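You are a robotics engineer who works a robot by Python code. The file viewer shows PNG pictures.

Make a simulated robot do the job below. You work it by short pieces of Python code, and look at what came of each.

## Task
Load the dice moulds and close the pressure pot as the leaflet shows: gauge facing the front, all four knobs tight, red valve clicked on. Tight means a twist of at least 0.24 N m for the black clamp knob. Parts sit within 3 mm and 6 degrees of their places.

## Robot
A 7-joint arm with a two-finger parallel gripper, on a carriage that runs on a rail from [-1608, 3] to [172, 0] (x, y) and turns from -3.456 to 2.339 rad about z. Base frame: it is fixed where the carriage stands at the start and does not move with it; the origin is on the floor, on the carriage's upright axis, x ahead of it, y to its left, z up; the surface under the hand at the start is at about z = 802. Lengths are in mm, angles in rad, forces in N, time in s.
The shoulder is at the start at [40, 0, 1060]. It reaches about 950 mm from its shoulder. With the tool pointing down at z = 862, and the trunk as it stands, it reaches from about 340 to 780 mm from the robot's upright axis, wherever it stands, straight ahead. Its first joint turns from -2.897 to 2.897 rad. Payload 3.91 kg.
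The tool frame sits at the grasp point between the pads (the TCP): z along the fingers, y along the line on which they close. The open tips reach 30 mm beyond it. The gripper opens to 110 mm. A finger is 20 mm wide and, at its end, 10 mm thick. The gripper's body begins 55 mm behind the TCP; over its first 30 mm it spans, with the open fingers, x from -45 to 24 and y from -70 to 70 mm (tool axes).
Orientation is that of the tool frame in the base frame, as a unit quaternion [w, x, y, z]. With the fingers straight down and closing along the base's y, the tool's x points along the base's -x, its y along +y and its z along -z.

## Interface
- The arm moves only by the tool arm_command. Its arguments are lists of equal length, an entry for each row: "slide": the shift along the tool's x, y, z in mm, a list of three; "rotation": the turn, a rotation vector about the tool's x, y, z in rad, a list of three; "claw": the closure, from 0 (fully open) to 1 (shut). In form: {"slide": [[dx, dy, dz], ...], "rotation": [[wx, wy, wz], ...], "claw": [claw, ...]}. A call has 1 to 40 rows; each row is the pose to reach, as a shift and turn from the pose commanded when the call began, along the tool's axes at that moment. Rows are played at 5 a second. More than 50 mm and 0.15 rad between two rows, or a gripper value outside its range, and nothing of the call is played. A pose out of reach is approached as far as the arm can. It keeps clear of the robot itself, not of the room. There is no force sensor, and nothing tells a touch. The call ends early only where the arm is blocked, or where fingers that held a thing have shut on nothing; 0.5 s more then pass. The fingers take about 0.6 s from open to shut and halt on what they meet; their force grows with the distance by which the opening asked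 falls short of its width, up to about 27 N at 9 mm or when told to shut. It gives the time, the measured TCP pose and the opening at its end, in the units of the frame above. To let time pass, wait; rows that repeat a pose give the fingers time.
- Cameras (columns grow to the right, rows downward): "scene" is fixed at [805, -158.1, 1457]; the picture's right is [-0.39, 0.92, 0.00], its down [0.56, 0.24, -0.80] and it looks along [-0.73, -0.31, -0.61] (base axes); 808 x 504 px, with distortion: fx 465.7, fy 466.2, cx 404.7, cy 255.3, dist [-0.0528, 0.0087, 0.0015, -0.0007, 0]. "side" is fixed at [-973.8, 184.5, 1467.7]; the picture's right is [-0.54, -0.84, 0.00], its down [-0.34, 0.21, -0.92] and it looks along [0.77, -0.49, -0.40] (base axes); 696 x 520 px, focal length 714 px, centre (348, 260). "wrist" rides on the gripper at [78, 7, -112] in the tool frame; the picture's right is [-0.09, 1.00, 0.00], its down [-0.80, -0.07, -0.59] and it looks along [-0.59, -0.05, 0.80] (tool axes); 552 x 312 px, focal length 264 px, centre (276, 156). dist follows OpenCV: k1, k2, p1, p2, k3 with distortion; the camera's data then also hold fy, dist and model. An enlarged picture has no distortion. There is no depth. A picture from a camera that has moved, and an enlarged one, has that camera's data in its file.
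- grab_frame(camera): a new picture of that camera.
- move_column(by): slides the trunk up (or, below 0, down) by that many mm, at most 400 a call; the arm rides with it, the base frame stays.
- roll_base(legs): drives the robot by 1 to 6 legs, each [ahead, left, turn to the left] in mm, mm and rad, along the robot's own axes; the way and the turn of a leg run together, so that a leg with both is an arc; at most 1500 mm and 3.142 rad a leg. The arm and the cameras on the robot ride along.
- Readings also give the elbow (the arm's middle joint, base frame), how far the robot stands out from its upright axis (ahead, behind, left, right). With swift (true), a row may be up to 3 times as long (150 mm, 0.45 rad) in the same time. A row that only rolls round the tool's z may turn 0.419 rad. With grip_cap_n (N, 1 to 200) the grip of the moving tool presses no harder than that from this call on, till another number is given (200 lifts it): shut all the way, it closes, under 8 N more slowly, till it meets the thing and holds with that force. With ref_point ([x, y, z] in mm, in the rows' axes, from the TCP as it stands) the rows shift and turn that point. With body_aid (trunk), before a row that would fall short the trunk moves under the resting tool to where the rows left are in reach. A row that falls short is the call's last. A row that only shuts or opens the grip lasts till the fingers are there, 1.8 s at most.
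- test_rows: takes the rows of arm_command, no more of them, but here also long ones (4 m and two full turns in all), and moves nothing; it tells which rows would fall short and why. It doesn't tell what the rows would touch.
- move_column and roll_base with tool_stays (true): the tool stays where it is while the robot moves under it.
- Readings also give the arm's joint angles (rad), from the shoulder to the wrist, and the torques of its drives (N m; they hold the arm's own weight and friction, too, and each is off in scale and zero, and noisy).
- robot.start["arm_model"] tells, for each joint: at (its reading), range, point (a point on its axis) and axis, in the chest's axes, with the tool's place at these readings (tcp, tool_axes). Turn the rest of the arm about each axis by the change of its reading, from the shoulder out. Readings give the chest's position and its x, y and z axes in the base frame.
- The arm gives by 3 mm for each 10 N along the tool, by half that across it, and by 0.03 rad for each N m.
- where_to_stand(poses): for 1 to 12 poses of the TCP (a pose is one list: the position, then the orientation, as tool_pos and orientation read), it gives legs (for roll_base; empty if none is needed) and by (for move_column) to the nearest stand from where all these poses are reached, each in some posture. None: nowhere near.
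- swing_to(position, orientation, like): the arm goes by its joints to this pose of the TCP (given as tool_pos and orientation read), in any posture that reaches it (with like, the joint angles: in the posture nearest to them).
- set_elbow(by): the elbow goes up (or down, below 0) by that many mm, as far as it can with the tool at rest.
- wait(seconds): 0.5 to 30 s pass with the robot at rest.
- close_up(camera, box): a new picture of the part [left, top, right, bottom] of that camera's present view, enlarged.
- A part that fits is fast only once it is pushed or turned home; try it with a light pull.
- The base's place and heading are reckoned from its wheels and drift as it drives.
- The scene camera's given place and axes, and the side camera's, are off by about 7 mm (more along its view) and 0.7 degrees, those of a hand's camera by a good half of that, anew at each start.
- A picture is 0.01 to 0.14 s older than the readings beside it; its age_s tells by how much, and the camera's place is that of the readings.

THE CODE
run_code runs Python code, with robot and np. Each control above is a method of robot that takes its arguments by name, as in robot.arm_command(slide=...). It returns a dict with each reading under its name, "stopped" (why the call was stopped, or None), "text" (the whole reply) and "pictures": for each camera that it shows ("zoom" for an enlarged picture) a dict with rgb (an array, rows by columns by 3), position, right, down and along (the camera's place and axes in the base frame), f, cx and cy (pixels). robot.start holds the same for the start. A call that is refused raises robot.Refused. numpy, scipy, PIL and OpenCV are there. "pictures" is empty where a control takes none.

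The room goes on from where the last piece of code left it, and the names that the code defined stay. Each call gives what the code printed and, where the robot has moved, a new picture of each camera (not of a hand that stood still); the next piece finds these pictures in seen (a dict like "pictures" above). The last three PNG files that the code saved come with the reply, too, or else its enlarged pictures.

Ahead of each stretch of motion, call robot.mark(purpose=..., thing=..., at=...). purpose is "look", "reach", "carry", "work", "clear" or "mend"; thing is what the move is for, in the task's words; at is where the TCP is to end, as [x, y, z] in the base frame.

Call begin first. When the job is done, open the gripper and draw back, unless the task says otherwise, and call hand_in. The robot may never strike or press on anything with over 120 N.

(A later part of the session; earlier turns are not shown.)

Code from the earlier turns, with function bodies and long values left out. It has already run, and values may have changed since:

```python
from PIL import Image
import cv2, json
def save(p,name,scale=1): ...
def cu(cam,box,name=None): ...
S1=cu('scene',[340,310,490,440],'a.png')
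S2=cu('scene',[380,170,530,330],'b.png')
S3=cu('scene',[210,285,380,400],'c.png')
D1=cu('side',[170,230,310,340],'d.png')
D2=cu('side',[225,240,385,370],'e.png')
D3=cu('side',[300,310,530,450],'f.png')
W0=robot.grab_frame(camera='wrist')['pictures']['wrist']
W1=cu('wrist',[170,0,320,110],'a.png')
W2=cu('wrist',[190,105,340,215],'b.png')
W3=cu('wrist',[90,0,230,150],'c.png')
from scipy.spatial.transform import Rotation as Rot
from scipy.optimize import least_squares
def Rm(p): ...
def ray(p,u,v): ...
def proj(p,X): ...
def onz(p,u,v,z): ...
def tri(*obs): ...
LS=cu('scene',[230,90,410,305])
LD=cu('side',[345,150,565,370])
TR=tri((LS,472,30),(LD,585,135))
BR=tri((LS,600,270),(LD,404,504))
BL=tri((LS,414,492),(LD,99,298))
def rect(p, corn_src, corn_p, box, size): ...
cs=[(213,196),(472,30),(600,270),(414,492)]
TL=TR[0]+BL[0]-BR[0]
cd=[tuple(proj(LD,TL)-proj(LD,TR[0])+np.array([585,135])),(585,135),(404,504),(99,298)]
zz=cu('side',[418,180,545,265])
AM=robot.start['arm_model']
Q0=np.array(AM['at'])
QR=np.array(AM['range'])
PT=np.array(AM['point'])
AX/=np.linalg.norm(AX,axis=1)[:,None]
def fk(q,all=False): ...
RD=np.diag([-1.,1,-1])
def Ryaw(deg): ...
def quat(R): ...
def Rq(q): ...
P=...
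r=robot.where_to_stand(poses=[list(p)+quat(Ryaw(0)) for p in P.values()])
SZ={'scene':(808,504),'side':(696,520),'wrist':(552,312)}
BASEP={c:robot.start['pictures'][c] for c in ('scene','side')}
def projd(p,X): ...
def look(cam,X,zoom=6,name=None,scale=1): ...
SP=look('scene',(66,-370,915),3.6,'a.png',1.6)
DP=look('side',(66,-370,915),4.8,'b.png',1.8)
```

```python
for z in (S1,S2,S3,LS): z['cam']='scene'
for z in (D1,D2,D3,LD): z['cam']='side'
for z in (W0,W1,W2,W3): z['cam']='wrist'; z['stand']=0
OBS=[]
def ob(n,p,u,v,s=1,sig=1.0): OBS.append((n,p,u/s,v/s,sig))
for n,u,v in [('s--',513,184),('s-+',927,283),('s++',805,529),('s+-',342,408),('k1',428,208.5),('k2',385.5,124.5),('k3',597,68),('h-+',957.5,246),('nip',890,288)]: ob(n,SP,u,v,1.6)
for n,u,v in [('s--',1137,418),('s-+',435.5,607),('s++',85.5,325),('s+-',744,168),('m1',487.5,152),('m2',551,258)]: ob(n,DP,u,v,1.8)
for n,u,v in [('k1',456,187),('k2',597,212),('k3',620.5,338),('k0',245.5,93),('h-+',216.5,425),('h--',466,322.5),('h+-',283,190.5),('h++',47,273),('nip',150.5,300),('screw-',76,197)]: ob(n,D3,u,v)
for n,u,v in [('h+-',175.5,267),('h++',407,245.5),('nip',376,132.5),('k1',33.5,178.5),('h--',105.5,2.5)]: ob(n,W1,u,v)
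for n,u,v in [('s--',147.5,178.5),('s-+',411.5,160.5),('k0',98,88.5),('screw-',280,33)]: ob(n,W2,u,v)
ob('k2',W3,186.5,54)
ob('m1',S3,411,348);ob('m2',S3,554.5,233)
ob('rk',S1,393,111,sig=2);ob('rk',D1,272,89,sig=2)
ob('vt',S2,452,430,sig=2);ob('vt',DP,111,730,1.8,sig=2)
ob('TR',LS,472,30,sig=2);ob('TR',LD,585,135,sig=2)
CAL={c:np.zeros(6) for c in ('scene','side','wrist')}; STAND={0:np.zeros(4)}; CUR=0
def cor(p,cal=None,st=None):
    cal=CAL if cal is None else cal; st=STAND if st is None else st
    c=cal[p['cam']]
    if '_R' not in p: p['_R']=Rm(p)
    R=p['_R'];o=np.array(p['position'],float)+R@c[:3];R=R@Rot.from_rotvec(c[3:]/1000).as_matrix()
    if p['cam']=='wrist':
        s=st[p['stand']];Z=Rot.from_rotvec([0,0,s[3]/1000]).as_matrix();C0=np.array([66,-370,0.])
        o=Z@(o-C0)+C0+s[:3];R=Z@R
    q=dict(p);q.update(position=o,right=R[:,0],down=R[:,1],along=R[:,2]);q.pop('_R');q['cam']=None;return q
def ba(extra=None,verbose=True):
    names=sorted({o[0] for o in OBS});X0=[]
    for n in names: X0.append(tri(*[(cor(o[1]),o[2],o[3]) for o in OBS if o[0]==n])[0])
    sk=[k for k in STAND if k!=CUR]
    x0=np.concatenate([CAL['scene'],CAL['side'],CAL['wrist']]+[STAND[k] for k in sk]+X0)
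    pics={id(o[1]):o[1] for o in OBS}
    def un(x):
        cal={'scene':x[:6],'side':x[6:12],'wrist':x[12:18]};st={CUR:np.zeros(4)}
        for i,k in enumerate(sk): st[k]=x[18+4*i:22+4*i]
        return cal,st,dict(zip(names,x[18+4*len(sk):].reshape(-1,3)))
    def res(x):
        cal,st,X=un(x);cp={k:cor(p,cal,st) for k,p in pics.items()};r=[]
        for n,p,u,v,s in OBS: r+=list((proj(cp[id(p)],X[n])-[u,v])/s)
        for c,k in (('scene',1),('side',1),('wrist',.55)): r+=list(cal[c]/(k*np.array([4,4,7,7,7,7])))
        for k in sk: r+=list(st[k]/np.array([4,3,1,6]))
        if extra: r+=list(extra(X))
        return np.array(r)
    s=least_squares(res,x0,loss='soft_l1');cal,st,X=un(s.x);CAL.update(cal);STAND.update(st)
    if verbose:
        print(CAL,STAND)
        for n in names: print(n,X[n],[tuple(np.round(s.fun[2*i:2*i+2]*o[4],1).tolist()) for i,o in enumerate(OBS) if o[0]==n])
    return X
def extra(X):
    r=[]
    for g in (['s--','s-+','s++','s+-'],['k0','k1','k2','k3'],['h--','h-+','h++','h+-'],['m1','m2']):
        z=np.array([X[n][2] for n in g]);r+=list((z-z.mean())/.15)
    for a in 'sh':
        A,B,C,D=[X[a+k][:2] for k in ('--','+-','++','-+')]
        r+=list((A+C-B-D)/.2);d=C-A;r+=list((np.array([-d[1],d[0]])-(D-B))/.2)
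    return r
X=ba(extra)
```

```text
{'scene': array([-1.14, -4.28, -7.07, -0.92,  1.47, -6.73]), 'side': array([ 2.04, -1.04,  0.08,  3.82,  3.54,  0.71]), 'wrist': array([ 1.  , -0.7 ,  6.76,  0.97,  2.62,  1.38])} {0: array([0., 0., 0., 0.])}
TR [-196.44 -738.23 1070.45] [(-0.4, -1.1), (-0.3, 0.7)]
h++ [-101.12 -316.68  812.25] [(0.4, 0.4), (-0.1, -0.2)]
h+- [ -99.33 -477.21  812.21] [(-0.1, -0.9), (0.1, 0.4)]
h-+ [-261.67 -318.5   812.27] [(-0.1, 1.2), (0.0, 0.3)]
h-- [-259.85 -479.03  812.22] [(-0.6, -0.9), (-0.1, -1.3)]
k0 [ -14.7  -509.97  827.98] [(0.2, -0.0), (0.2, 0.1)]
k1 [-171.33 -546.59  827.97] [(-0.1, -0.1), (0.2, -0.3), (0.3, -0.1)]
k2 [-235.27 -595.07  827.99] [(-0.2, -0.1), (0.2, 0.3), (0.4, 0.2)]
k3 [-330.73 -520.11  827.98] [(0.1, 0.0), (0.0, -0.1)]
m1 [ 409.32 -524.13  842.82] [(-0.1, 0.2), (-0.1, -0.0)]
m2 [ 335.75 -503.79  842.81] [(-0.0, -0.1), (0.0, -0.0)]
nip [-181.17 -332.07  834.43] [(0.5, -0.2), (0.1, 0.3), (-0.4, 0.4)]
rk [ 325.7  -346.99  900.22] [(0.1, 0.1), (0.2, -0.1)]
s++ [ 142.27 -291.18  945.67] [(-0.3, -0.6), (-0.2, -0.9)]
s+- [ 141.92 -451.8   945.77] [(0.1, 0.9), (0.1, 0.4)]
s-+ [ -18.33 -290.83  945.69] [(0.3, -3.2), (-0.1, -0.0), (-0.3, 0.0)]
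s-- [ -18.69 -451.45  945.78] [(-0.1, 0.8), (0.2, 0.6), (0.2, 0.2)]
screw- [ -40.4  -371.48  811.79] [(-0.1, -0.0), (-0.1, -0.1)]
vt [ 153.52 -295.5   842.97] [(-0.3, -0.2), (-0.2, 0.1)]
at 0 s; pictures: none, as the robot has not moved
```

```python
from scipy.ndimage import map_coordinates, gaussian_filter
def circ(c,r,a): return np.stack([c[0]+r*np.cos(a),c[1]+r*np.sin(a),np.full_like(a,c[2])],-1)
def backz(p,uv,z):
    uv=np.asarray(uv,float);d=np.c_[(uv[:,0]-p['cx'])/p['f'],(uv[:,1]-p['cy'])/p['f'],np.ones(len(uv))]@Rm(p).T
    return p['position']+d*((z-p['position'][2])/d[:,2])[:,None]
def edges(p,c,r,w,arcs=((0,360),),n=120,feat=None,pol=0):
    a=np.concatenate([np.radians(np.arange(s,e,360/n)) for s,e in arcs])
    U=proj(p,circ(c,r,a));T=proj(p,circ(c,r,a+.001))-U;N=np.c_[T[:,1],-T[:,0]];N/=np.linalg.norm(N,axis=1)[:,None]
    N*=np.sign(np.sum(N*(proj(p,circ(c,r+.1,a))-U),1))[:,None]
    t=np.arange(-w,w+.01,.25);G=U[:,None]+N[:,None]*t[None,:,None]
    im=p['rgb'].astype(float)
    if feat is not None: im=feat(im)[...,None]
    V=np.stack([map_coordinates(gaussian_filter(im[...,k],.7),[G[...,1]-.5,G[...,0]-.5],order=1,mode='nearest') for k in range(im.shape[2])],-1)
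    D=gaussian_filter(V,(0,2,0),order=(0,1,0),mode='nearest');g=np.linalg.norm(D,axis=2) if pol==0 else pol*D.sum(2)
    i=g.argmax(1);H,W=im.shape[:2];E=G[np.arange(len(a)),i]
    ok=(i>0)&(i<len(t)-1)&(g.max(1)>.4)&(E[:,0]>2)&(E[:,0]<W-2)&(E[:,1]>2)&(E[:,1]<H-2)
    return E[ok]
def fitc(p,c,r,ws=(6,3,2),fixr=False,**k):
    c=np.array(c,float)
    for w in ws:
        E=edges(p,c,r,w,**k);B=backz(p,E,c[2])[:,:2]
        s=least_squares(lambda x:np.linalg.norm(B-x[:2],axis=1)-(r if fixr else x[2]),[c[0],c[1],r],loss='cauchy',f_scale=.3)
        c[:2]=s.x[:2];r=r if fixr else s.x[2]
    return c,float(r),float(np.median(abs(s.fun))),len(E)
def draw(p,circles=(),pts=(),name='a.png',scale=1.5,lines=(),crop=None):
    im=cv2.resize(np.ascontiguousarray(p['rgb']).astype(np.uint8),None,fx=scale,fy=scale,interpolation=cv2.INTER_CUBIC)
    for c,r in circles:
        for u in proj(p,circ(c,r,np.linspace(0,6.283,int(24+r*1.5)))): cv2.circle(im,tuple(np.round((u*scale-.5)*16).astype(int).tolist()),14,(255,0,255),-1,cv2.LINE_AA,4)
    for X_ in pts:
        u=proj(p,X_)*scale-.5;cv2.drawMarker(im,tuple(np.round(u).astype(int).tolist()),(0,255,0),cv2.MARKER_CROSS,11,1)
    for A,B in lines:
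        cv2.line(im,tuple(np.round((proj(p,A)*scale-.5)*16).astype(int).tolist()),tuple(np.round((proj(p,B)*scale-.5)*16).astype(int).tolist()),(0,255,0),1,cv2.LINE_AA,4)
    if crop: im=im[int(crop[1]*scale):int(crop[3]*scale),int(crop[0]*scale):int(crop[2]*scale)]
    if name: Image.fromarray(im).save(name)
    return im
s1=cor(S1);T0=806
cs_=[]
def f_(p,c,r,**k):
    o=fitc(p,c,r,**k);print(o);cs_.append(o[:2]);return o
c0=onz(s1,390,257,T0+4);print(c0)
f_(s1,[c0[0],c0[1],T0+7],98,arcs=((70,250),),ws=(12,4,2));f_(s1,[c0[0],c0[1],T0+7],87,arcs=((-110,70),),ws=(8,4,2))
f_(s1,[c0[0],c0[1],T0+4],78,ws=(8,4,2),pol=-1)
RG=[f_(s1,onz(s1,u,v,T0+12),26.5,pol=-1,ws=(4,2,2))[0] for u,v in [(287,207),(432,161),(498,279),(344,329)]]
cc=np.mean(RG,0);print(cc,[(np.linalg.norm(g-cc),np.degrees(np.arctan2(*(g-cc)[1::-1]))) for g in RG])
draw(s1,cs_,[X['rk']],'a.png');cs_=[]
s3=cor(S3)
MO=[f_(s3,onz(s3,u,v,842.5),22)[0] for u,v in [(411,348),(555,233),(658,98),(134,104)]]
TRI=[[(411.5,324),(384,362.5),(437.5,356)],[(549,213),(533,249),(581.5,236.5)],[(640.5,85),(647.5,115),(683.5,93.5)],[(107,103),(139.5,121),(154.5,88)]]
TA=[]
for t in TRI:
    B=backz(s3,t,842.8);B-=B.mean(0);a=np.arctan2(B[:,1],B[:,0]);TA.append(np.degrees(np.angle(np.exp(3j*a).sum()))/3);print(np.degrees(a),np.linalg.norm(B,axis=1),TA[-1])
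draw(s3,cs_+[((m[0],m[1],T0),22) for m in MO],[],'b.png');cs_=[]
dp=cor(DP);PC=np.mean([X[k] for k in ('s--','s++','s+-','s-+')],0);print(PC)
for z in (918,920,922): print(fitc(dp,[PC[0],PC[1],z],82,arcs=((60,240),),pol=1),fitc(cor(SP),[PC[0],PC[1],z],82,pol=1))
for z in (914,916,918): print(fitc(dp,[PC[0],PC[1],z],99),fitc(cor(SP),[PC[0],PC[1],z],99))
```

```text
[ 329.94 -345.18  810.  ]
(array([ 327.7 , -346.17,  813.  ]), 92.32329156528844, 0.025556978850644896, 60)
(array([ 332.64, -342.19,  813.  ]), 86.48813101520837, 0.23238636436428806, 60)
(array([ 331.37, -347.28,  810.  ]), 79.86886309620844, 0.32558738911481555, 56)
(array([ 327.16, -396.96,  818.  ]), 28.46163548935545, 0.08992604761316159, 115)
(array([ 276.49, -346.12,  818.  ]), 28.446122667527394, 0.014233018924112883, 85)
(array([ 327.51, -295.35,  818.  ]), 28.388579362215715, 0.01156894844010381, 120)
(array([ 378.2 , -346.18,  818.  ]), 28.41811023377577, 0.008563802679733001, 120)
[ 327.34 -346.15  818.  ] [(np.float64(50.814854918703496), np.float64(-90.20416661668135)), (np.float64(50.849067471786555), np.float64(179.9611055901489)), (np.float64(50.80497232873029), np.float64(89.8058696717401)), (np.float64(50.85799621692218), np.float64(-0.02778893507805635))]
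(array([ 409.84, -523.7 ,  842.5 ]), 24.28204333731666, 0.10235065295560197, 120)
(array([ 336.44, -503.39,  842.5 ]), 24.27194243238326, 0.10680911759929934, 120)
(array([ 249.31, -502.79,  842.5 ]), 24.28715943044293, 0.1359761522361751, 120)
(array([ 344.34, -710.89,  842.5 ]), 24.316469959272474, 0.1333837138766345, 120)
[-147.15  -27.48   92.46] [11.67 11.62 11.7 ] -27.391283779035394
[-138.05  -17.31  103.09] [11.5  11.68 11.46] -17.421692760995064
[-111.68    6.51  126.86] [11.47 11.34 11.72] 7.22922765341863
[-69.2   51.17 171.69] [11.86 12.02 11.87] 51.21959095479591
[  61.79 -371.31  945.73]
(array([  59.86, -370.49,  918.  ]), 84.69676329582643, 0.2570111106410451, 57) (array([  61.21, -371.12,  918.  ]), 87.64771062637891, 0.15598226805937543, 117)
(array([  59.99, -370.66,  920.  ]), 85.32406869392938, 0.1707249505606967, 55) (array([  63.67, -372.01,  920.  ]), 86.04297533260852, 0.3114387746964127, 101)
(array([  61.47, -374.05,  922.  ]), 86.82619911466732, 0.22655268606444423, 10) (array([  62.99, -374.55,  922.  ]), 81.38707255389674, 0.445210617642843, 99)
(array([  63.3 , -371.93,  914.  ]), 95.63239380200474, 0.4238857814737358, 100) (array([  59.55, -371.68,  914.  ]), 94.64942791580576, 0.39844042060541085, 116)
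(array([  66.01, -372.45,  916.  ]), 98.39356172167743, 0.3796416822286517, 89) (array([  61.74, -370.61,  916.  ]), 93.45115082992075, 0.25415307806913034, 120)
(array([  63.42, -372.26,  918.  ]), 96.23221333798372, 0.4738130503476654, 90) (array([  57.68, -371.68,  918.  ]), 97.26204472751066, 0.49159101844458064, 99)
at 0 s; pictures: a.png, b.png
```

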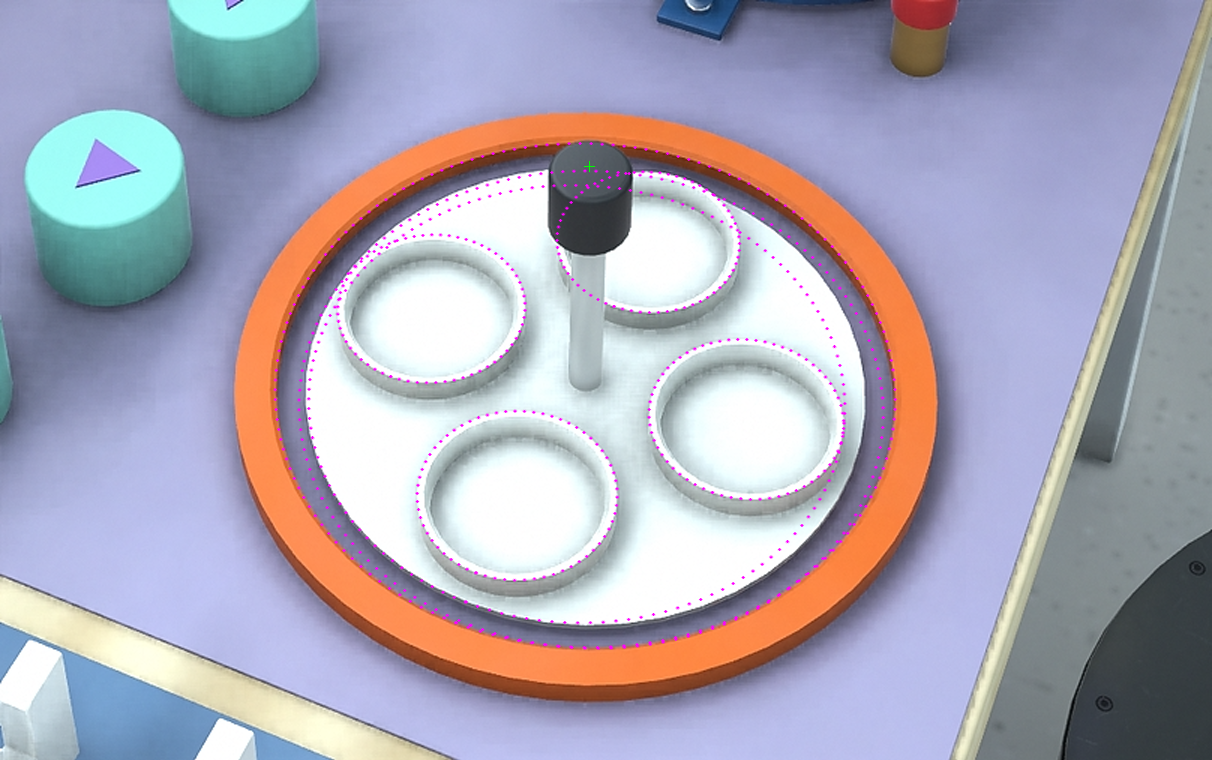

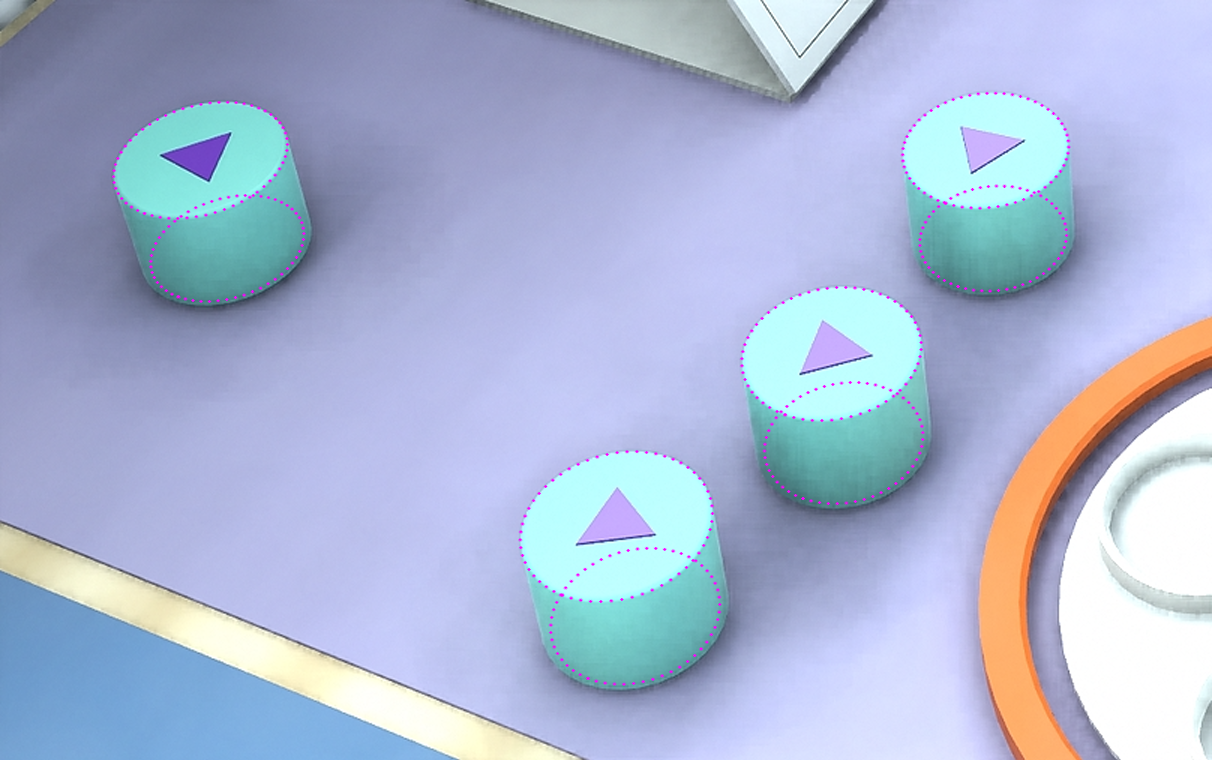

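```python
def ik(p,R,q,chest,it=60):
    q=np.array(q,float);p=np.asarray(p,float)-chest
    for _ in range(it):
        pp,Rt,pts,axs=fk(q,True)
        e=np.r_[(p-pp)/300,Rot.from_matrix(R@Rt.T).as_rotvec()]
        if np.linalg.norm(e)<1e-4: break
        J=np.r_[np.cross(axs,pp-pts).T/300,axs.T]
        dq=J.T@np.linalg.solve(J@J.T+1e-4*np.eye(6),e);dq*=min(1,.2/abs(dq).max())
        q=np.clip(q+dq,QR[:,0],QR[:,1])
    return q,float(np.linalg.norm(e)*300)
for e in (.035,.2,.4,.6): 
    q=Q0.copy();q[3]=e;print(e,np.linalg.norm(fk(q,True)[2][5]-[40,0,0]))
ch=np.array([172,0,1060.5]);q=Q0
for p,y in [((100,-340,1100),-40),((326,-347,900),-90),((62,-371,905),-90),((344,-711,855),-90),((344,-711,900),-90),((62,-321,865),-90)]:
    q,e=ik(p,Ryaw(y),q,ch);print(p,q,round(e,2))
cs_=[]
f_(s1,[327.5,-346.2,T0+7],104.5,arcs=((110,290),),ws=(6,3,2));f_(s1,[327.5,-346.2,T0+7],92.3,arcs=((-70,110),),ws=(6,3,2))
f_(s1,[327.5,-346.2,T0+4],83,ws=(6,3,2),pol=-1)
draw(s1,cs_+[((327.5,-346.2,T0),104.5)],[X['rk']],'a.png');cs_=[]
sp=cor(SP)
for z in (914,916,918): print(fitc(dp,[PC[0],PC[1],z],104,arcs=((-110,60),)),fitc(sp,[PC[0],PC[1],z],104,arcs=((110,280),)))
for z in (918,920,922): print(fitc(dp,[PC[0],PC[1],z],87.5,arcs=((60,240),),pol=1),fitc(sp,[PC[0],PC[1],z],87.5,pol=1))
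```

```text
0.035 741.2655656892854
0.2 743.909052612508
0.4 740.3347210962961
0.6 729.3686015668645
(100, -340, 1100) [ 1.08 -0.06 -0.78  2.1  -0.05  1.08 -1.14] 0.0
(326, -347, 900) [ 0.81  0.38 -0.49  2.31  0.37  0.52 -0.03] 0.03
(62, -371, 905) [ 1.5   0.44 -0.53  2.2   0.4   0.59 -0.75] 0.0
(344, -711, 855) [ 1.25  1.27 -0.45  0.68  0.45  1.26  0.03] 0.0
(344, -711, 900) [ 1.25  1.22 -0.46  0.66  0.45  1.32  0.04] 0.03
(62, -321, 865) [ 1.61  0.46 -0.44  2.35  0.49  0.41 -0.9 ] 0.0
(array([ 326.29, -346.59,  813.  ]), 104.54194997656474, 0.013310018647850086, 60)
(array([ 328.06, -345.83,  813.  ]), 92.0491509231999, 0.005695757820660674, 60)
(array([ 327.32, -346.17,  810.  ]), 83.66873048207141, 0.11078515804398137, 112)
(array([  62.66, -372.12,  914.  ]), 105.92780305527978, 0.12164857362773773, 57) (array([  60.25, -371.53,  914.  ]), 105.67300475268436, 0.0134465238116519, 57)
(array([  58.95, -370.12,  916.  ]), 105.52340890306071, 0.1155121458777586, 57) (array([  62.96, -370.76,  916.  ]), 105.28860363048437, 0.007316201481600615, 57)
(array([  55.19, -368.11,  918.  ]), 105.16423841105295, 0.10241551346287281, 57) (array([  65.7 , -369.99,  918.  ]), 104.90991544419452, 0.00951070554097555, 57)
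(array([  62.85, -371.79,  918.  ]), 87.7044905705139, 0.10515454793345924, 60) (array([  61.19, -371.09,  918.  ]), 87.67202080944807, 0.17410460153372753, 116)
(array([  59.08, -369.78,  920.  ]), 87.38577421149496, 0.10017102272469458, 60) (array([  63.91, -370.31,  920.  ]), 87.35731911562804, 0.16906883523363803, 116)
(array([  55.66, -367.97,  922.  ]), 87.17754367195975, 0.07976717562372215, 60) (array([  66.64, -369.53,  922.  ]), 87.03501173282548, 0.16793305462131514, 116)
at 0 s; pictures: a.png
```

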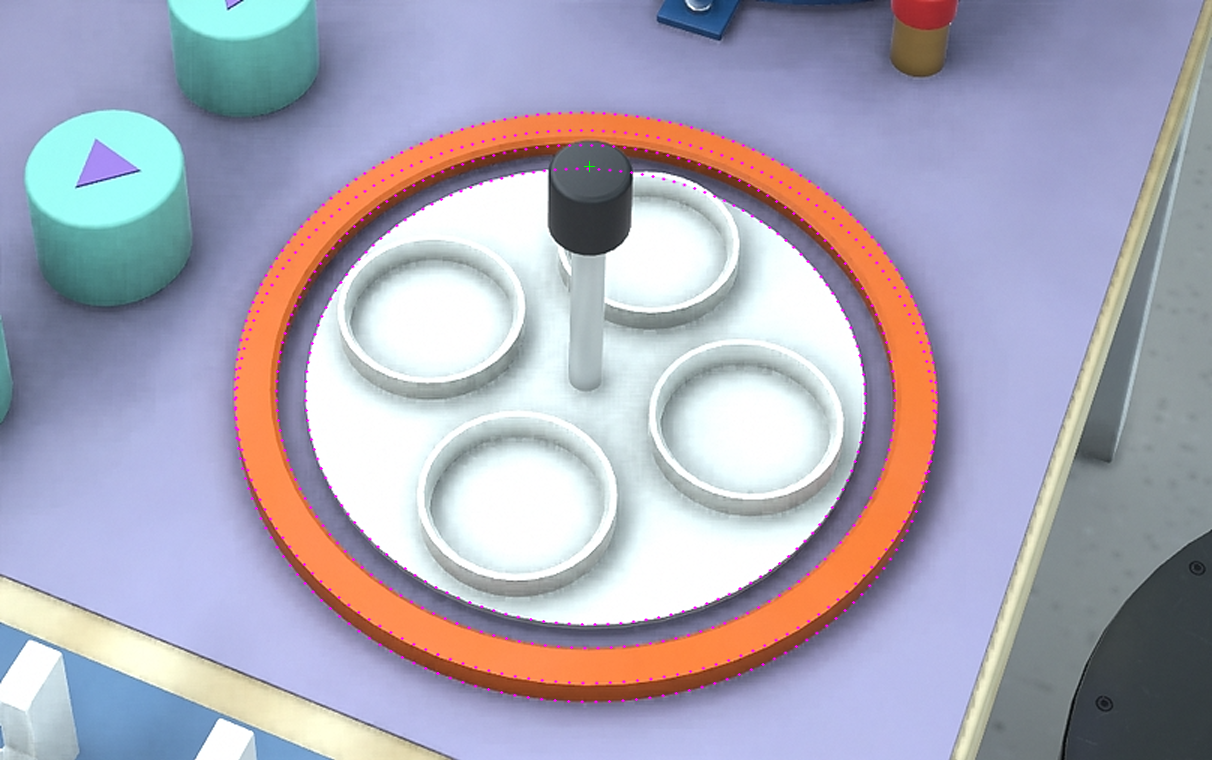

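```python
LOG=[]
def show(r):
    global LAST
    LAST=r;LOG.append({k:v for k,v in r.items() if k!='pictures'})
    R=Rq(r['orientation']);e=Rot.from_matrix(R@RD.T).as_euler('zyx',degrees=True)
    print('t',r['time'],'pos',r['tool_pos'],'yaw/tilt',e,'gap',r['finger_gap'],'stop',r['stopped']);print('  q',r['joint angles'],'tau',r['joint torques'],'chest',r['chest position'])
robot.mark(purpose='reach',thing='mould rack',at=[327,-346,905])
r=robot.roll_base(legs=[[170,0,0]]);show(r);print(r['text'])
```

```text
t 1.6 pos [-52.2, -335.4, 1197.3] yaw/tilt [-0.11 -0.11 -0.  ] gap 109.8 stop None
  q [1.34, 0.122, -0.977, 1.7, 0.103, 1.374, -2.334] tau [0.44, -6.92, -0.98, -7.52, 0.01, -0.04, -0.13] chest [170.3, -0.1, 1060.7]
time: 1.6
tool_pos: [-52.2, -335.4, 1197.3]
orientation: [0.001, 0.001, 1.0, 0.0]
finger_gap: 109.8
joint angles: [1.34, 0.122, -0.977, 1.7, 0.103, 1.374, -2.334]
joint torques: [0.44, -6.92, -0.98, -7.52, 0.01, -0.04, -0.13]
elbow: [190.2, -72.0, 1434.1]
trunk travel left (down, up): [-505.0, 85.0]
robot x, y, heading: [170.6, -2.1, -0.003]
stands out: [212.0, 1988.0, 220.0, 406.0]
chest position: [170.3, -0.1, 1060.7]
chest axes: [[1.0, -0.0027, -0.0001], [0.0027, 1.0, 0.0], [0.0001, 0.0, 1.0]]
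at 2 s; pictures: scene, wrist, side
```

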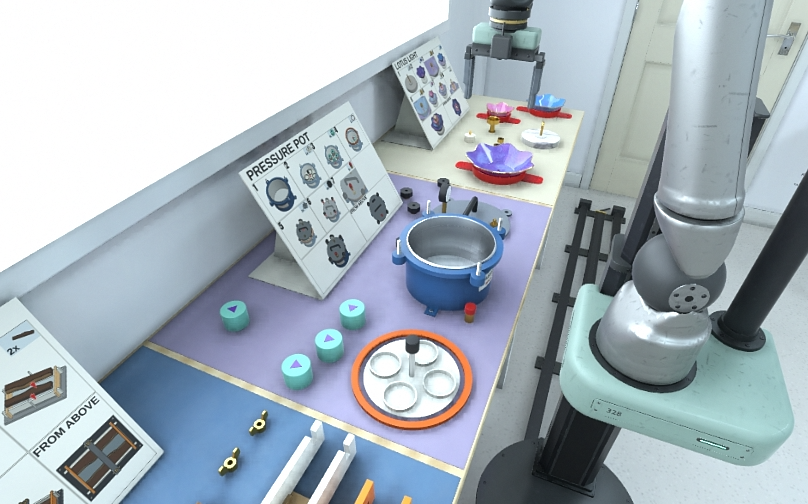

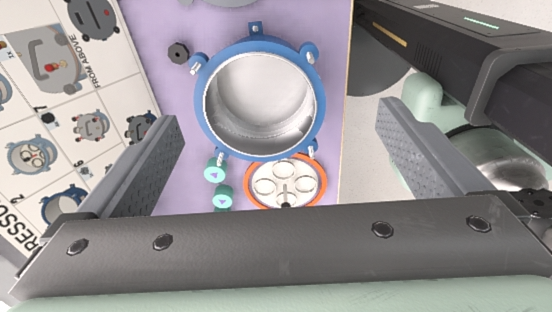

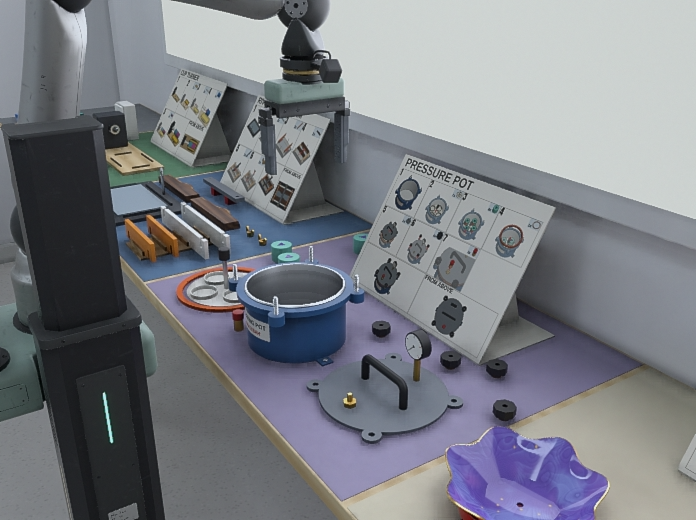

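```python
CUR=1;STAND[1]=np.zeros(4)
for z in (W0,W1,W2,W3): z['view']=-1
_look=look
def look(cam,X,zoom=6,name=None,scale=1):
    z=_look(cam,X,zoom,name,scale)
    z['stand']=CUR;z['view']=len(LOG)-1
    return z
W4=look('wrist',(45,-371,930),2,'a.png',2.5)
W5=look('wrist',(300,-400,840),3.6,'b.png',2.5)
H1=look('side',(-52,-335,1260),3.5,'c.png',1.5)
```

```text
at 2 s; pictures: a.png, b.png, c.png
```

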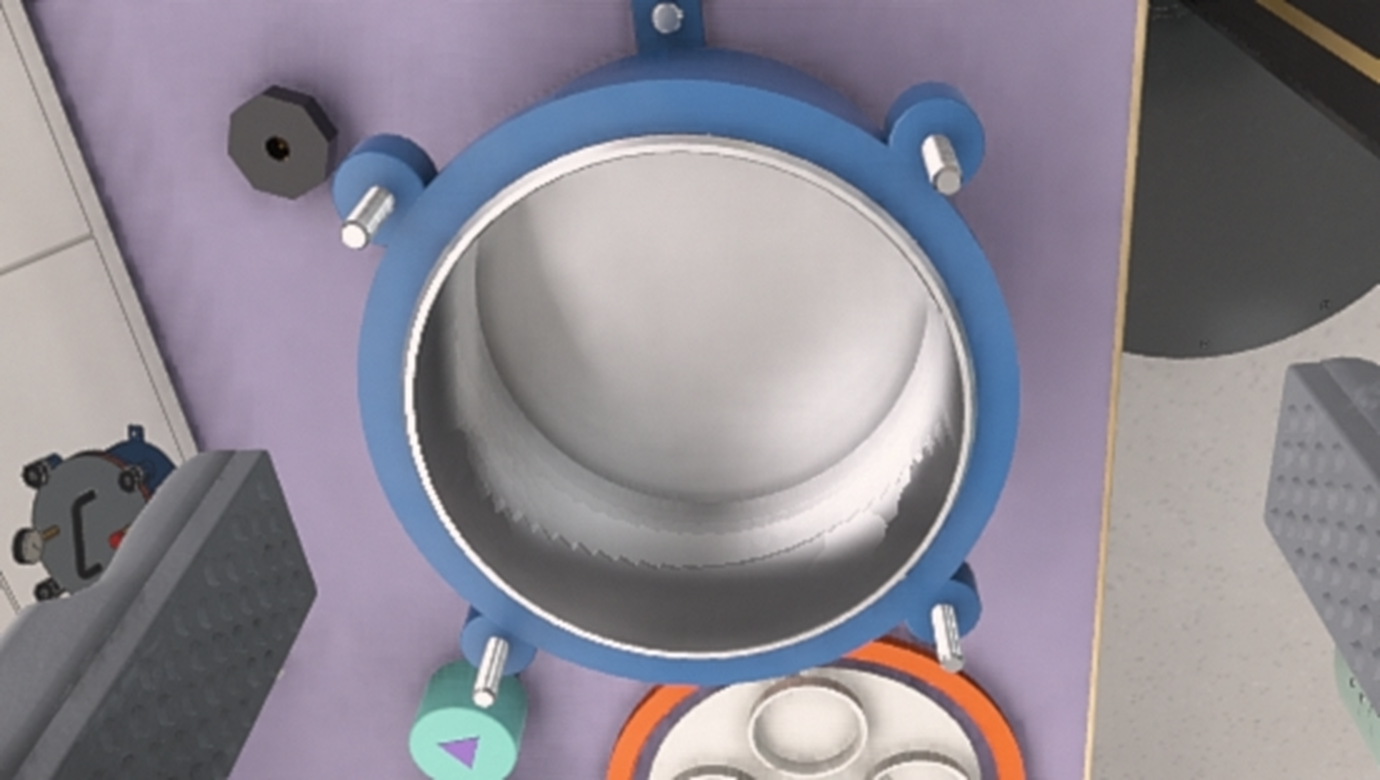

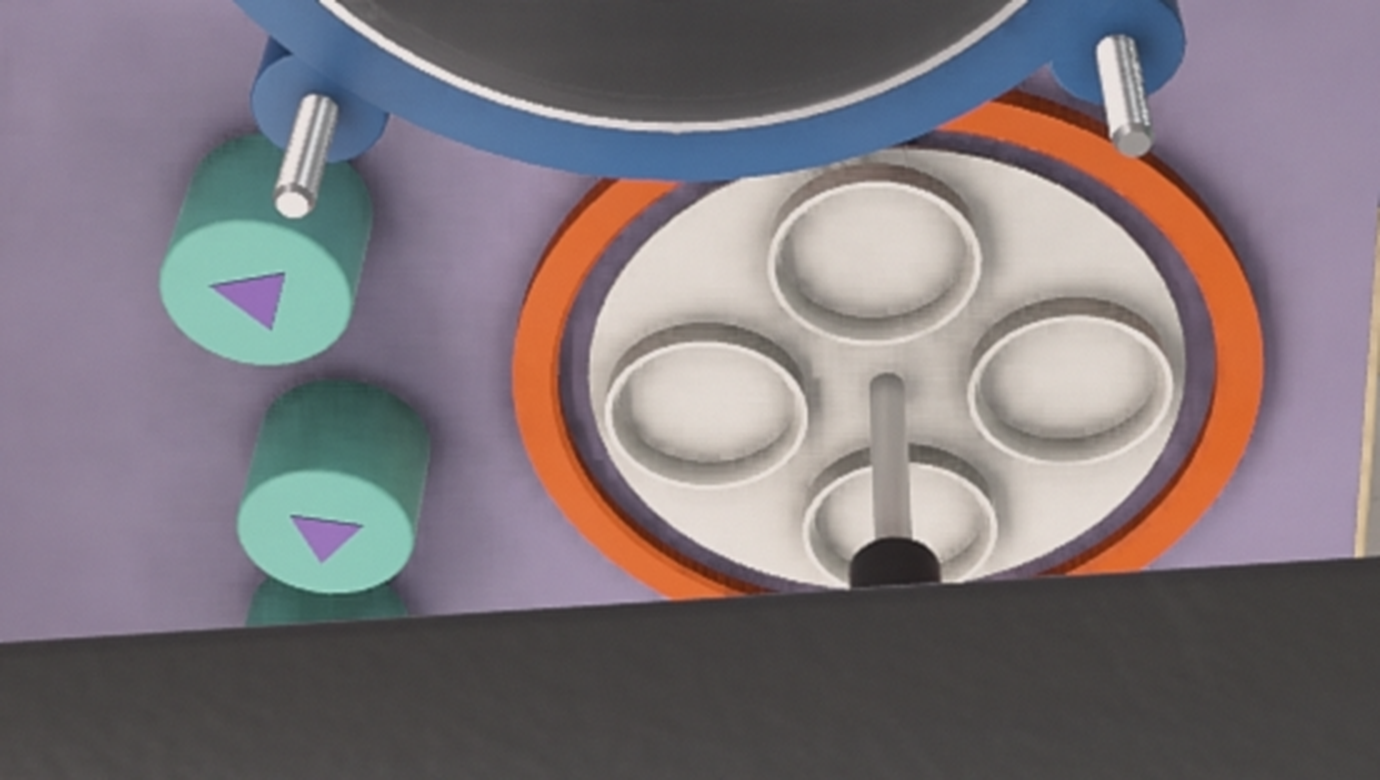

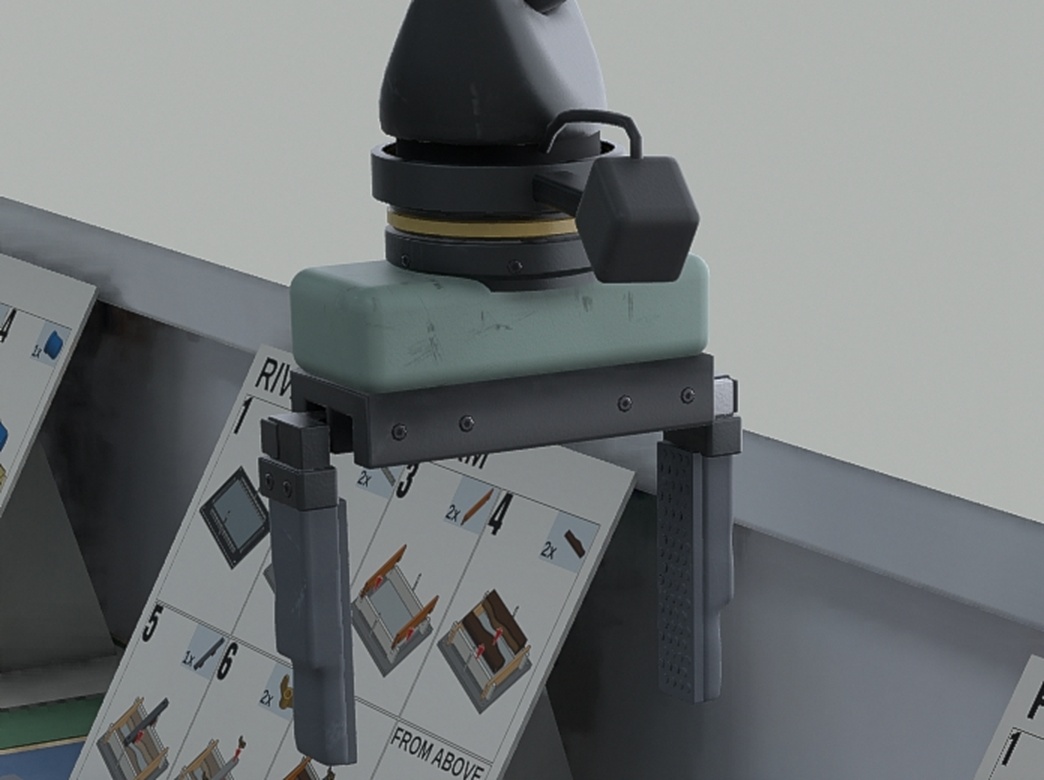

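```python
for n,u,v in [('s--',355,237),('s-+',947,182),('k0',278,147),('screw-',667,17)]: ob(n,W4,u,v,2.5,.5)
for n,u,v in [('s+-',292.5,204.5),('s++',1134,143),('m3',256,296),('m2',325.5,535)]: ob(n,W5,u,v,2.5,.6)
ob('m3',S3,657.2,97.8)
for n,g in zip(['rB','rL','rF','rR'],RG):
    ob(n,S1,*proj(s1,g),sig=.4)
w5=cor(W5)
for n,(u,v) in zip(['rB','rL','rF'],[(707,413),(875,262),(1071,388)]):
    o=fitc(w5,onz(w5,u/2.5,v/2.5,818),28.4,pol=-1,ws=(2,1.5,1.5));print(o);ob(n,W5,*proj(w5,o[0]),sig=.5)
d1=cor(D1)
for n,g in zip(['rF','rR'],RG[2:]):
    o=fitc(d1,g,28.4,pol=-1,ws=(3,2,1.5));print(o);ob(n,D1,*proj(d1,o[0]),sig=.7)
VIEW={}
def cor(p,cal=None,st=None,vw=None):
    cal=CAL if cal is None else cal; st=STAND if st is None else st; vw=VIEW if vw is None else vw
    c=cal[p['cam']]
    if '_R' not in p: p['_R']=Rm(p)
    if p['cam']=='wrist': c=c+vw.get(p['view'],0)
    R=p['_R'];o=np.array(p['position'],float)+R@c[:3];R=R@cv2.Rodrigues(c[3:]/1000)[0]
    if p['cam']=='wrist':
        s=st[p['stand']];Z=cv2.Rodrigues(np.array([0,0,s[3]/1000]))[0];C0=np.array([66,-370,0.])
        o=Z@(o-C0)+C0+s[:3];R=Z@R
    q=dict(p);q.update(position=o,right=R[:,0],down=R[:,1],along=R[:,2],_R=R);q['cam']=None;return q
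def ba(extra=None,verbose=True):
    from collections import Counter
    cnt=Counter(o[0] for o in OBS);O=[o for o in OBS if cnt[o[0]]>1]
    names=sorted({o[0] for o in O});X0=[tri(*[(cor(o[1]),o[2],o[3]) for o in O if o[0]==n])[0] for n in names]
    sk=[k for k in STAND if k!=CUR];pics={id(o[1]):o[1] for o in O};vk=sorted({p['view'] for p in pics.values() if p['cam']=='wrist'})
    x0=np.concatenate([CAL['scene'],CAL['side'],CAL['wrist']]+[STAND[k] for k in sk]+[VIEW.get(k,np.zeros(6)) for k in vk]+X0)
    a=18+4*len(sk);b=a+6*len(vk)
    grp={k:[i for i,o in enumerate(O) if id(o[1])==k] for k in pics};ni=np.array([names.index(o[0]) for o in O]);UV=np.array([o[2:4] for o in O]);SG=np.array([o[4] for o in O])
    def un(x):
        cal={'scene':x[:6],'side':x[6:12],'wrist':x[12:18]};st={CUR:np.zeros(4)}
        for i,k in enumerate(sk): st[k]=x[18+4*i:22+4*i]
        return cal,st,dict(zip(vk,x[a:b].reshape(-1,6))),x[b:].reshape(-1,3)
    def res(x):
        cal,st,vw,XX=un(x);E=np.zeros((len(O),2))
        for k,p in pics.items():
            c=cor(p,cal,st,vw);g=grp[k];q=(XX[ni[g]]-c['position'])@c['_R'];E[g]=c['f']*q[:,:2]/q[:,2:]+[c['cx'],c['cy']]
        r=list(((E-UV)/SG[:,None]).ravel())
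        for c,k in (('scene',1),('side',1),('wrist',.55)): r+=list(cal[c]/(k*np.array([4,4,7,7,7,7])))
        for k in sk: r+=list(st[k]/np.array([4,3,.5,5]))
        for k in vk: r+=list(vw[k]/np.array([.5,.5,.5,1.5,1.5,1.5]))
        if extra: r+=list(extra(dict(zip(names,XX)),cal))
        return np.array(r)
    s=least_squares(res,x0,loss='soft_l1',f_scale=1.5);cal,st,vw,XX=un(s.x);CAL.update(cal);STAND.update(st);VIEW.update(vw);X=dict(zip(names,XX))
    sd=np.sqrt(np.diag(np.linalg.inv(s.jac.T@s.jac)))
    if verbose:
        print(CAL,STAND);print('wrist sd',sd[12:18],'pt sd',sd[b:b+3]);print(VIEW)
        for n in names: print(n,X[n],[round(float(np.linalg.norm(s.fun[2*i:2*i+2]*o[4])),1) for i,o in enumerate(O) if o[0]==n])
    return X
def extra(X,cal):
    r=[]
    for g in (['s--','s-+','s++','s+-'],['k0','k1','k2','k3'],['h--','h-+','h++','h+-'],['m1','m2','m3','m4'],['rB','rL','rF','rR']):
        z=np.array([X[n][2] for n in g if n in X]);r+=list((z-z.mean())/.15)
    for a in 'sh':
        A,B,C,D=[X[a+k][:2] for k in ('--','+-','++','-+')]
        r+=list((A+C-B-D)/.1);d=C-A;r+=list((np.array([-d[1],d[0]])-(D-B))/.1)
    return r
X=ba(extra)
CMD=[np.array([-52.1,-335.7,1196.9]),Rq(LAST['orientation'])]
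def yawof(R): 
    M=R@RD.T;return np.degrees(np.arctan2(M[1,0],M[0,0]))
YAW=yawof(CMD[1]);GAP=110.
def rows(ps,Rs,gaps):
    p0,R0=CMD
    return dict(slide=[(R0.T@(np.asarray(p)-p0)).tolist() for p in ps],rotation=[Rot.from_matrix(R0.T@R).as_rotvec().tolist() for R in Rs],claw=[float(np.clip(1-g/110,0,1)) for g in gaps])
def plan(wps,yaw=None,gap=None,v=44,w=.135,blend=40,yspan=(0,1),gspan=(0,1),slow=None,tilt=None):
    """flowing path through wps; yaw and gap change over the given share of the way"""
    yaw=YAW if yaw is None else yaw;gap=GAP if gap is None else gap
    W=[CMD[0]]+[np.array(x,float) for x in wps];D=[W[0]]
    for i in range(1,len(W)-1):
        a,b,c=W[i-1:i+2];la,lb=np.linalg.norm(b-a),np.linalg.norm(c-b)
        A=b+(a-b)/la*min(blend,la*.5);B=b+(c-b)/lb*min(blend,lb*.5)
        D+=[(1-t)**2*A+2*t*(1-t)*b+t*t*B for t in np.linspace(0,1,15)]
    D=np.array(D+[W[-1]]);s=np.r_[0,np.cumsum(np.linalg.norm(np.diff(D,axis=0),axis=1)+1e-9)];L=s[-1]
    u=np.linspace(0,1,801);Pp=np.stack([np.interp(u*L,s,D[:,k]) for k in range(3)],1)
    fy=np.clip((u-yspan[0])/(yspan[1]-yspan[0]),0,1);fg=np.clip((u-gspan[0])/(gspan[1]-gspan[0]),0,1)
    dt=np.maximum(L/800/v,abs(np.diff(fy))*abs(np.radians(yaw-YAW))/w)+1e-9
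    sp=1/dt;acc=800/max(L/v,abs(np.radians(yaw-YAW))/w,1e-3)/2.5
    sp[0]=min(sp[0],np.sqrt(acc));sp[-1]=min(sp[-1],np.sqrt(acc))
    for i in range(1,800): sp[i]=min(sp[i],np.sqrt(sp[i-1]**2+2*acc))
    for i in range(798,-1,-1): sp[i]=min(sp[i],np.sqrt(sp[i+1]**2+2*acc))
    T=np.r_[0,np.cumsum(1/sp)];n=max(1,int(np.ceil(T[-1])));uu=np.interp(np.arange(1,n+1)/n*T[-1],T,u)
    ps=np.stack([np.interp(uu,u,Pp[:,k]) for k in range(3)],1);ys=YAW+(yaw-YAW)*np.interp(uu,u,fy)
    t0=Rot.from_matrix(CMD[1]@Ryaw(YAW).T).as_rotvec();t1=np.zeros(3) if tilt is None else np.array(tilt,float)
    Rs=[Rot.from_rotvec(t0+(t1-t0)*k).as_matrix()@Ryaw(y) for y,k in zip(ys,np.interp(uu,u,fy))]
    return ps,Rs,GAP+(gap-GAP)*np.interp(uu,u,fg),yaw
def run(ps,Rs,gs,yaw,**k):
    global YAW,GAP
    for i in range(0,len(ps),40):
        r=robot.arm_command(**rows(ps[i:i+40],Rs[i:i+40],gs[i:i+40]),**k)
        j=min(i+40,len(ps))-1;CMD[:]=[np.array(ps[j],float),Rs[j]];GAP=gs[j]
        if r['stopped']: break
    YAW=yaw;show(r);LOG[-1]['cmd']=(CMD[0].copy(),CMD[1].copy());print('  err',np.array(r['tool_pos'])-CMD[0],'rows',len(ps))
    if r['stopped']: print(r['text']);raise RuntimeError('stopped')
    return r
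def go(wps,yaw=None,gap=None,cap=None,**k):
    return run(*plan(wps,yaw,gap,**k),**({} if cap is None else {'grip_cap_n':cap}))
def grip(g,cap=None): return run([CMD[0]],[CMD[1]],[g],YAW,**({} if cap is None else {'grip_cap_n':cap}))
def test(*a,**k):
    ps,Rs,gs,y=plan(*a,**k);print(len(ps),robot.test_rows(**rows(ps[:40],Rs[:40],gs[:40]))['text'])
test([(327,-346,1000),(327,-346,955)],-90,50)
go([(327,-346,1000),(327,-346,955)],-90,50);
```

```text
(array([ 328.71, -396.71,  818.  ]), 28.58634068470939, 0.018580116209351516, 120)
(array([ 277.94, -345.75,  818.  ]), 28.504403275762957, 0.013812825871600154, 120)
(array([ 328.87, -294.87,  818.  ]), 28.568261136889742, 0.020437895438288223, 114)
(array([ 323.11, -294.73,  818.  ]), 28.485669237400078, 0.12137433355588101, 114)
(array([ 373.86, -345.54,  818.  ]), 28.495819621381596, 0.13327963218346994, 111)
{'scene': array([-1.64, -3.72, -8.68, -0.66,  1.78, -7.3 ]), 'side': array([ 2.  , -2.09, -0.12,  3.81,  2.82,  0.82]), 'wrist': array([ 1.11, -1.18,  5.56,  1.97,  1.66,  1.28])} {0: array([2.64, 0.43, 0.05, 0.11]), 1: array([0., 0., 0., 0.])}
wrist sd [1.99 2.14 3.48 2.4  2.42 2.48] pt sd [3.72 3.64 3.55]
{-1: array([ 0.02,  0.06, -0.02, -0.07,  0.3 ,  0.14]), 0: array([ 0.04, -0.12,  0.09,  0.36, -0.05,  0.05])}
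TR [-195.17 -738.17 1071.11] [1.2, 0.8]
h++ [-100.09 -316.29  812.96] [0.6, 0.3]
h+- [ -98.21 -476.84  812.91] [0.9, 0.5]
h-+ [-260.64 -318.18  812.98] [1.2, 0.3]
h-- [-258.75 -478.73  812.92] [1.1, 1.2]
k0 [ -13.8  -509.54  828.7 ] [0.5, 0.2, 0.1]
k1 [-170.22 -546.27  828.69] [0.2, 0.3, 0.3]
k2 [-234.18 -594.79  828.7 ] [0.2, 0.3, 0.4]
k3 [-329.71 -519.86  828.7 ] [0.1, 0.1]
m1 [ 410.86 -523.59  843.52] [0.3, 0.1]
m2 [ 337.18 -503.31  843.5 ] [0.1, 0.2, 0.2]
m3 [ 250.07 -502.69  843.51] [0.0, 0.0]
nip [-180.08 -331.73  835.15] [0.6, 0.2, 0.6]
rB [ 327.48 -397.08  817.21] [0.0, 0.1]
rF [ 327.74 -295.23  817.18] [0.0, 0.1, 0.1]
rL [ 276.67 -346.11  817.21] [0.0, 0.1]
rR [ 378.61 -346.16  817.19] [0.0, 0.1]
rk [ 327.23 -346.51  900.99] [0.3, 0.3]
s++ [ 143.67 -290.73  946.38] [0.4, 0.8, 0.3]
s+- [ 143.45 -451.46  946.47] [1.0, 0.3, 0.2]
s-+ [ -17.06 -290.52  946.37] [3.1, 0.1, 0.4, 0.3]
s-- [ -17.27 -451.24  946.46] [1.0, 0.5, 0.6, 0.2]
screw- [ -39.72 -370.78  812.88] [0.2, 0.4, 0.1]
vt [ 154.88 -295.04  843.69] [0.2, 0.1]
14 every row is in reach
t 4.8 pos [327.2, -344.9, 953.6] yaw/tilt [-90.24   0.16  -0.16] gap 50.9 stop None
  q [0.82, 0.234, -0.459, 2.285, 0.162, 0.649, 0.173] tau [0.19, -11.22, -0.6, -4.72, -0.03, -0.08, -0.12] chest [169.9, 0.6, 1061.4]
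  err [ 0.2  1.1 -1.4] rows 14
at 5 s; pictures: scene, wrist, side
```

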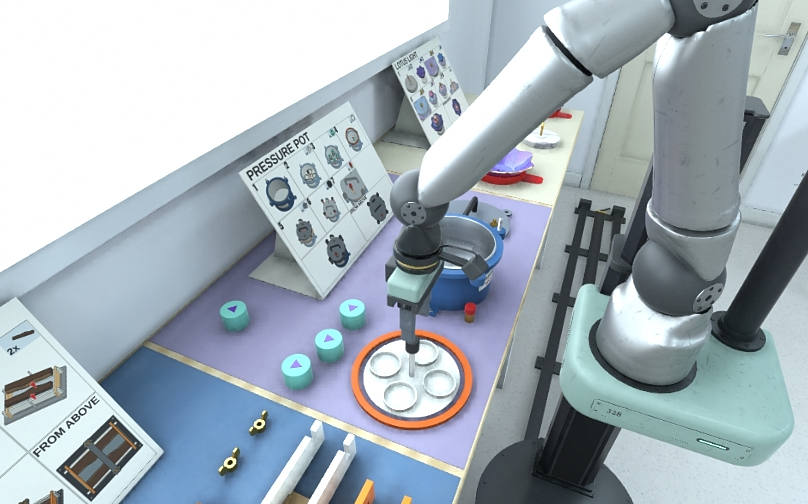

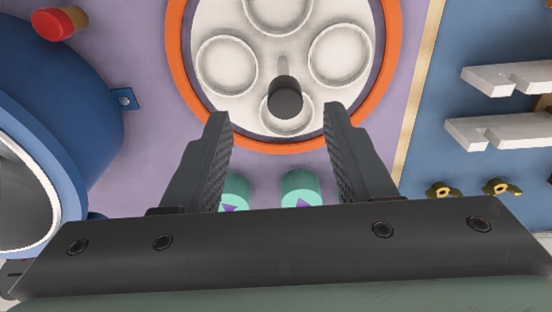

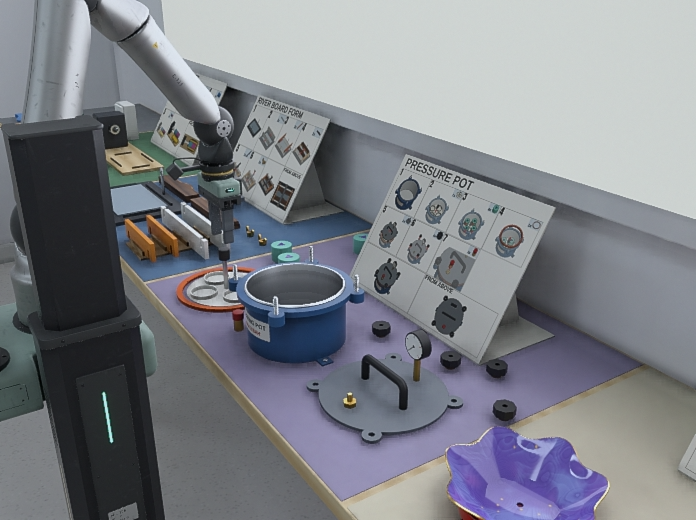

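```python
def pose(r=None):
    r=LAST if r is None else r;return np.array(r['tool_pos']),Rq(r['orientation'])
def tips(r=None):
    r=LAST if r is None else r;p,R=pose(r);g=r['finger_gap']/2;L=[]
    for s in (1,-1):
        C=[p+R@np.array([x,s*y,30]) for x,y in ((10,g),(-10,g),(-10,g+10),(10,g+10))]
        L+=[(C[i],C[(i+1)%4]) for i in range(4)]+[(c,c-R[:,2]*25) for c in C[:2]]
    return L
W6=look('wrist',(327,-346,860),2);w6=cor(W6);cs_=[]
for n,(u,v) in zip(['rB','rL','rF','rR'],[(0,0)]*4):
    o=fitc(w6,X[n],28.4,pol=-1,ws=(7,4,2,1.5));print(n,X[n],o);cs_.append(o[:2])
draw(w6,cs_+[(X['rk'],11)],[X['rk']],'a.png',2.5,tips())
a=look('scene',(327,-346,915),9);draw(cor(a),[],[X['rk']],'b.png',1.3,tips())
b=look('side',(327,-346,915),9);draw(cor(b),[],[X['rk']],'c.png',1.3,tips());
```

```text
rB [ 327.48 -397.08  817.21] (array([ 331.29, -398.79,  817.21]), 27.19503249149215, 0.2907044891669557, 83)
rL [ 276.67 -346.11  817.21] (array([ 277.18, -346.38,  817.21]), 26.253102051912315, 0.270686533811201, 86)
rF [ 327.74 -295.23  817.18] (array([ 332.48, -295.27,  817.18]), 28.524095495006396, 0.006186759747961901, 55)
rR [ 378.61 -346.16  817.19] (array([ 383.41, -346.41,  817.19]), 28.493148294843994, 0.0034493421774346444, 120)
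at 5 s; pictures: a.png, b.png, c.png
```

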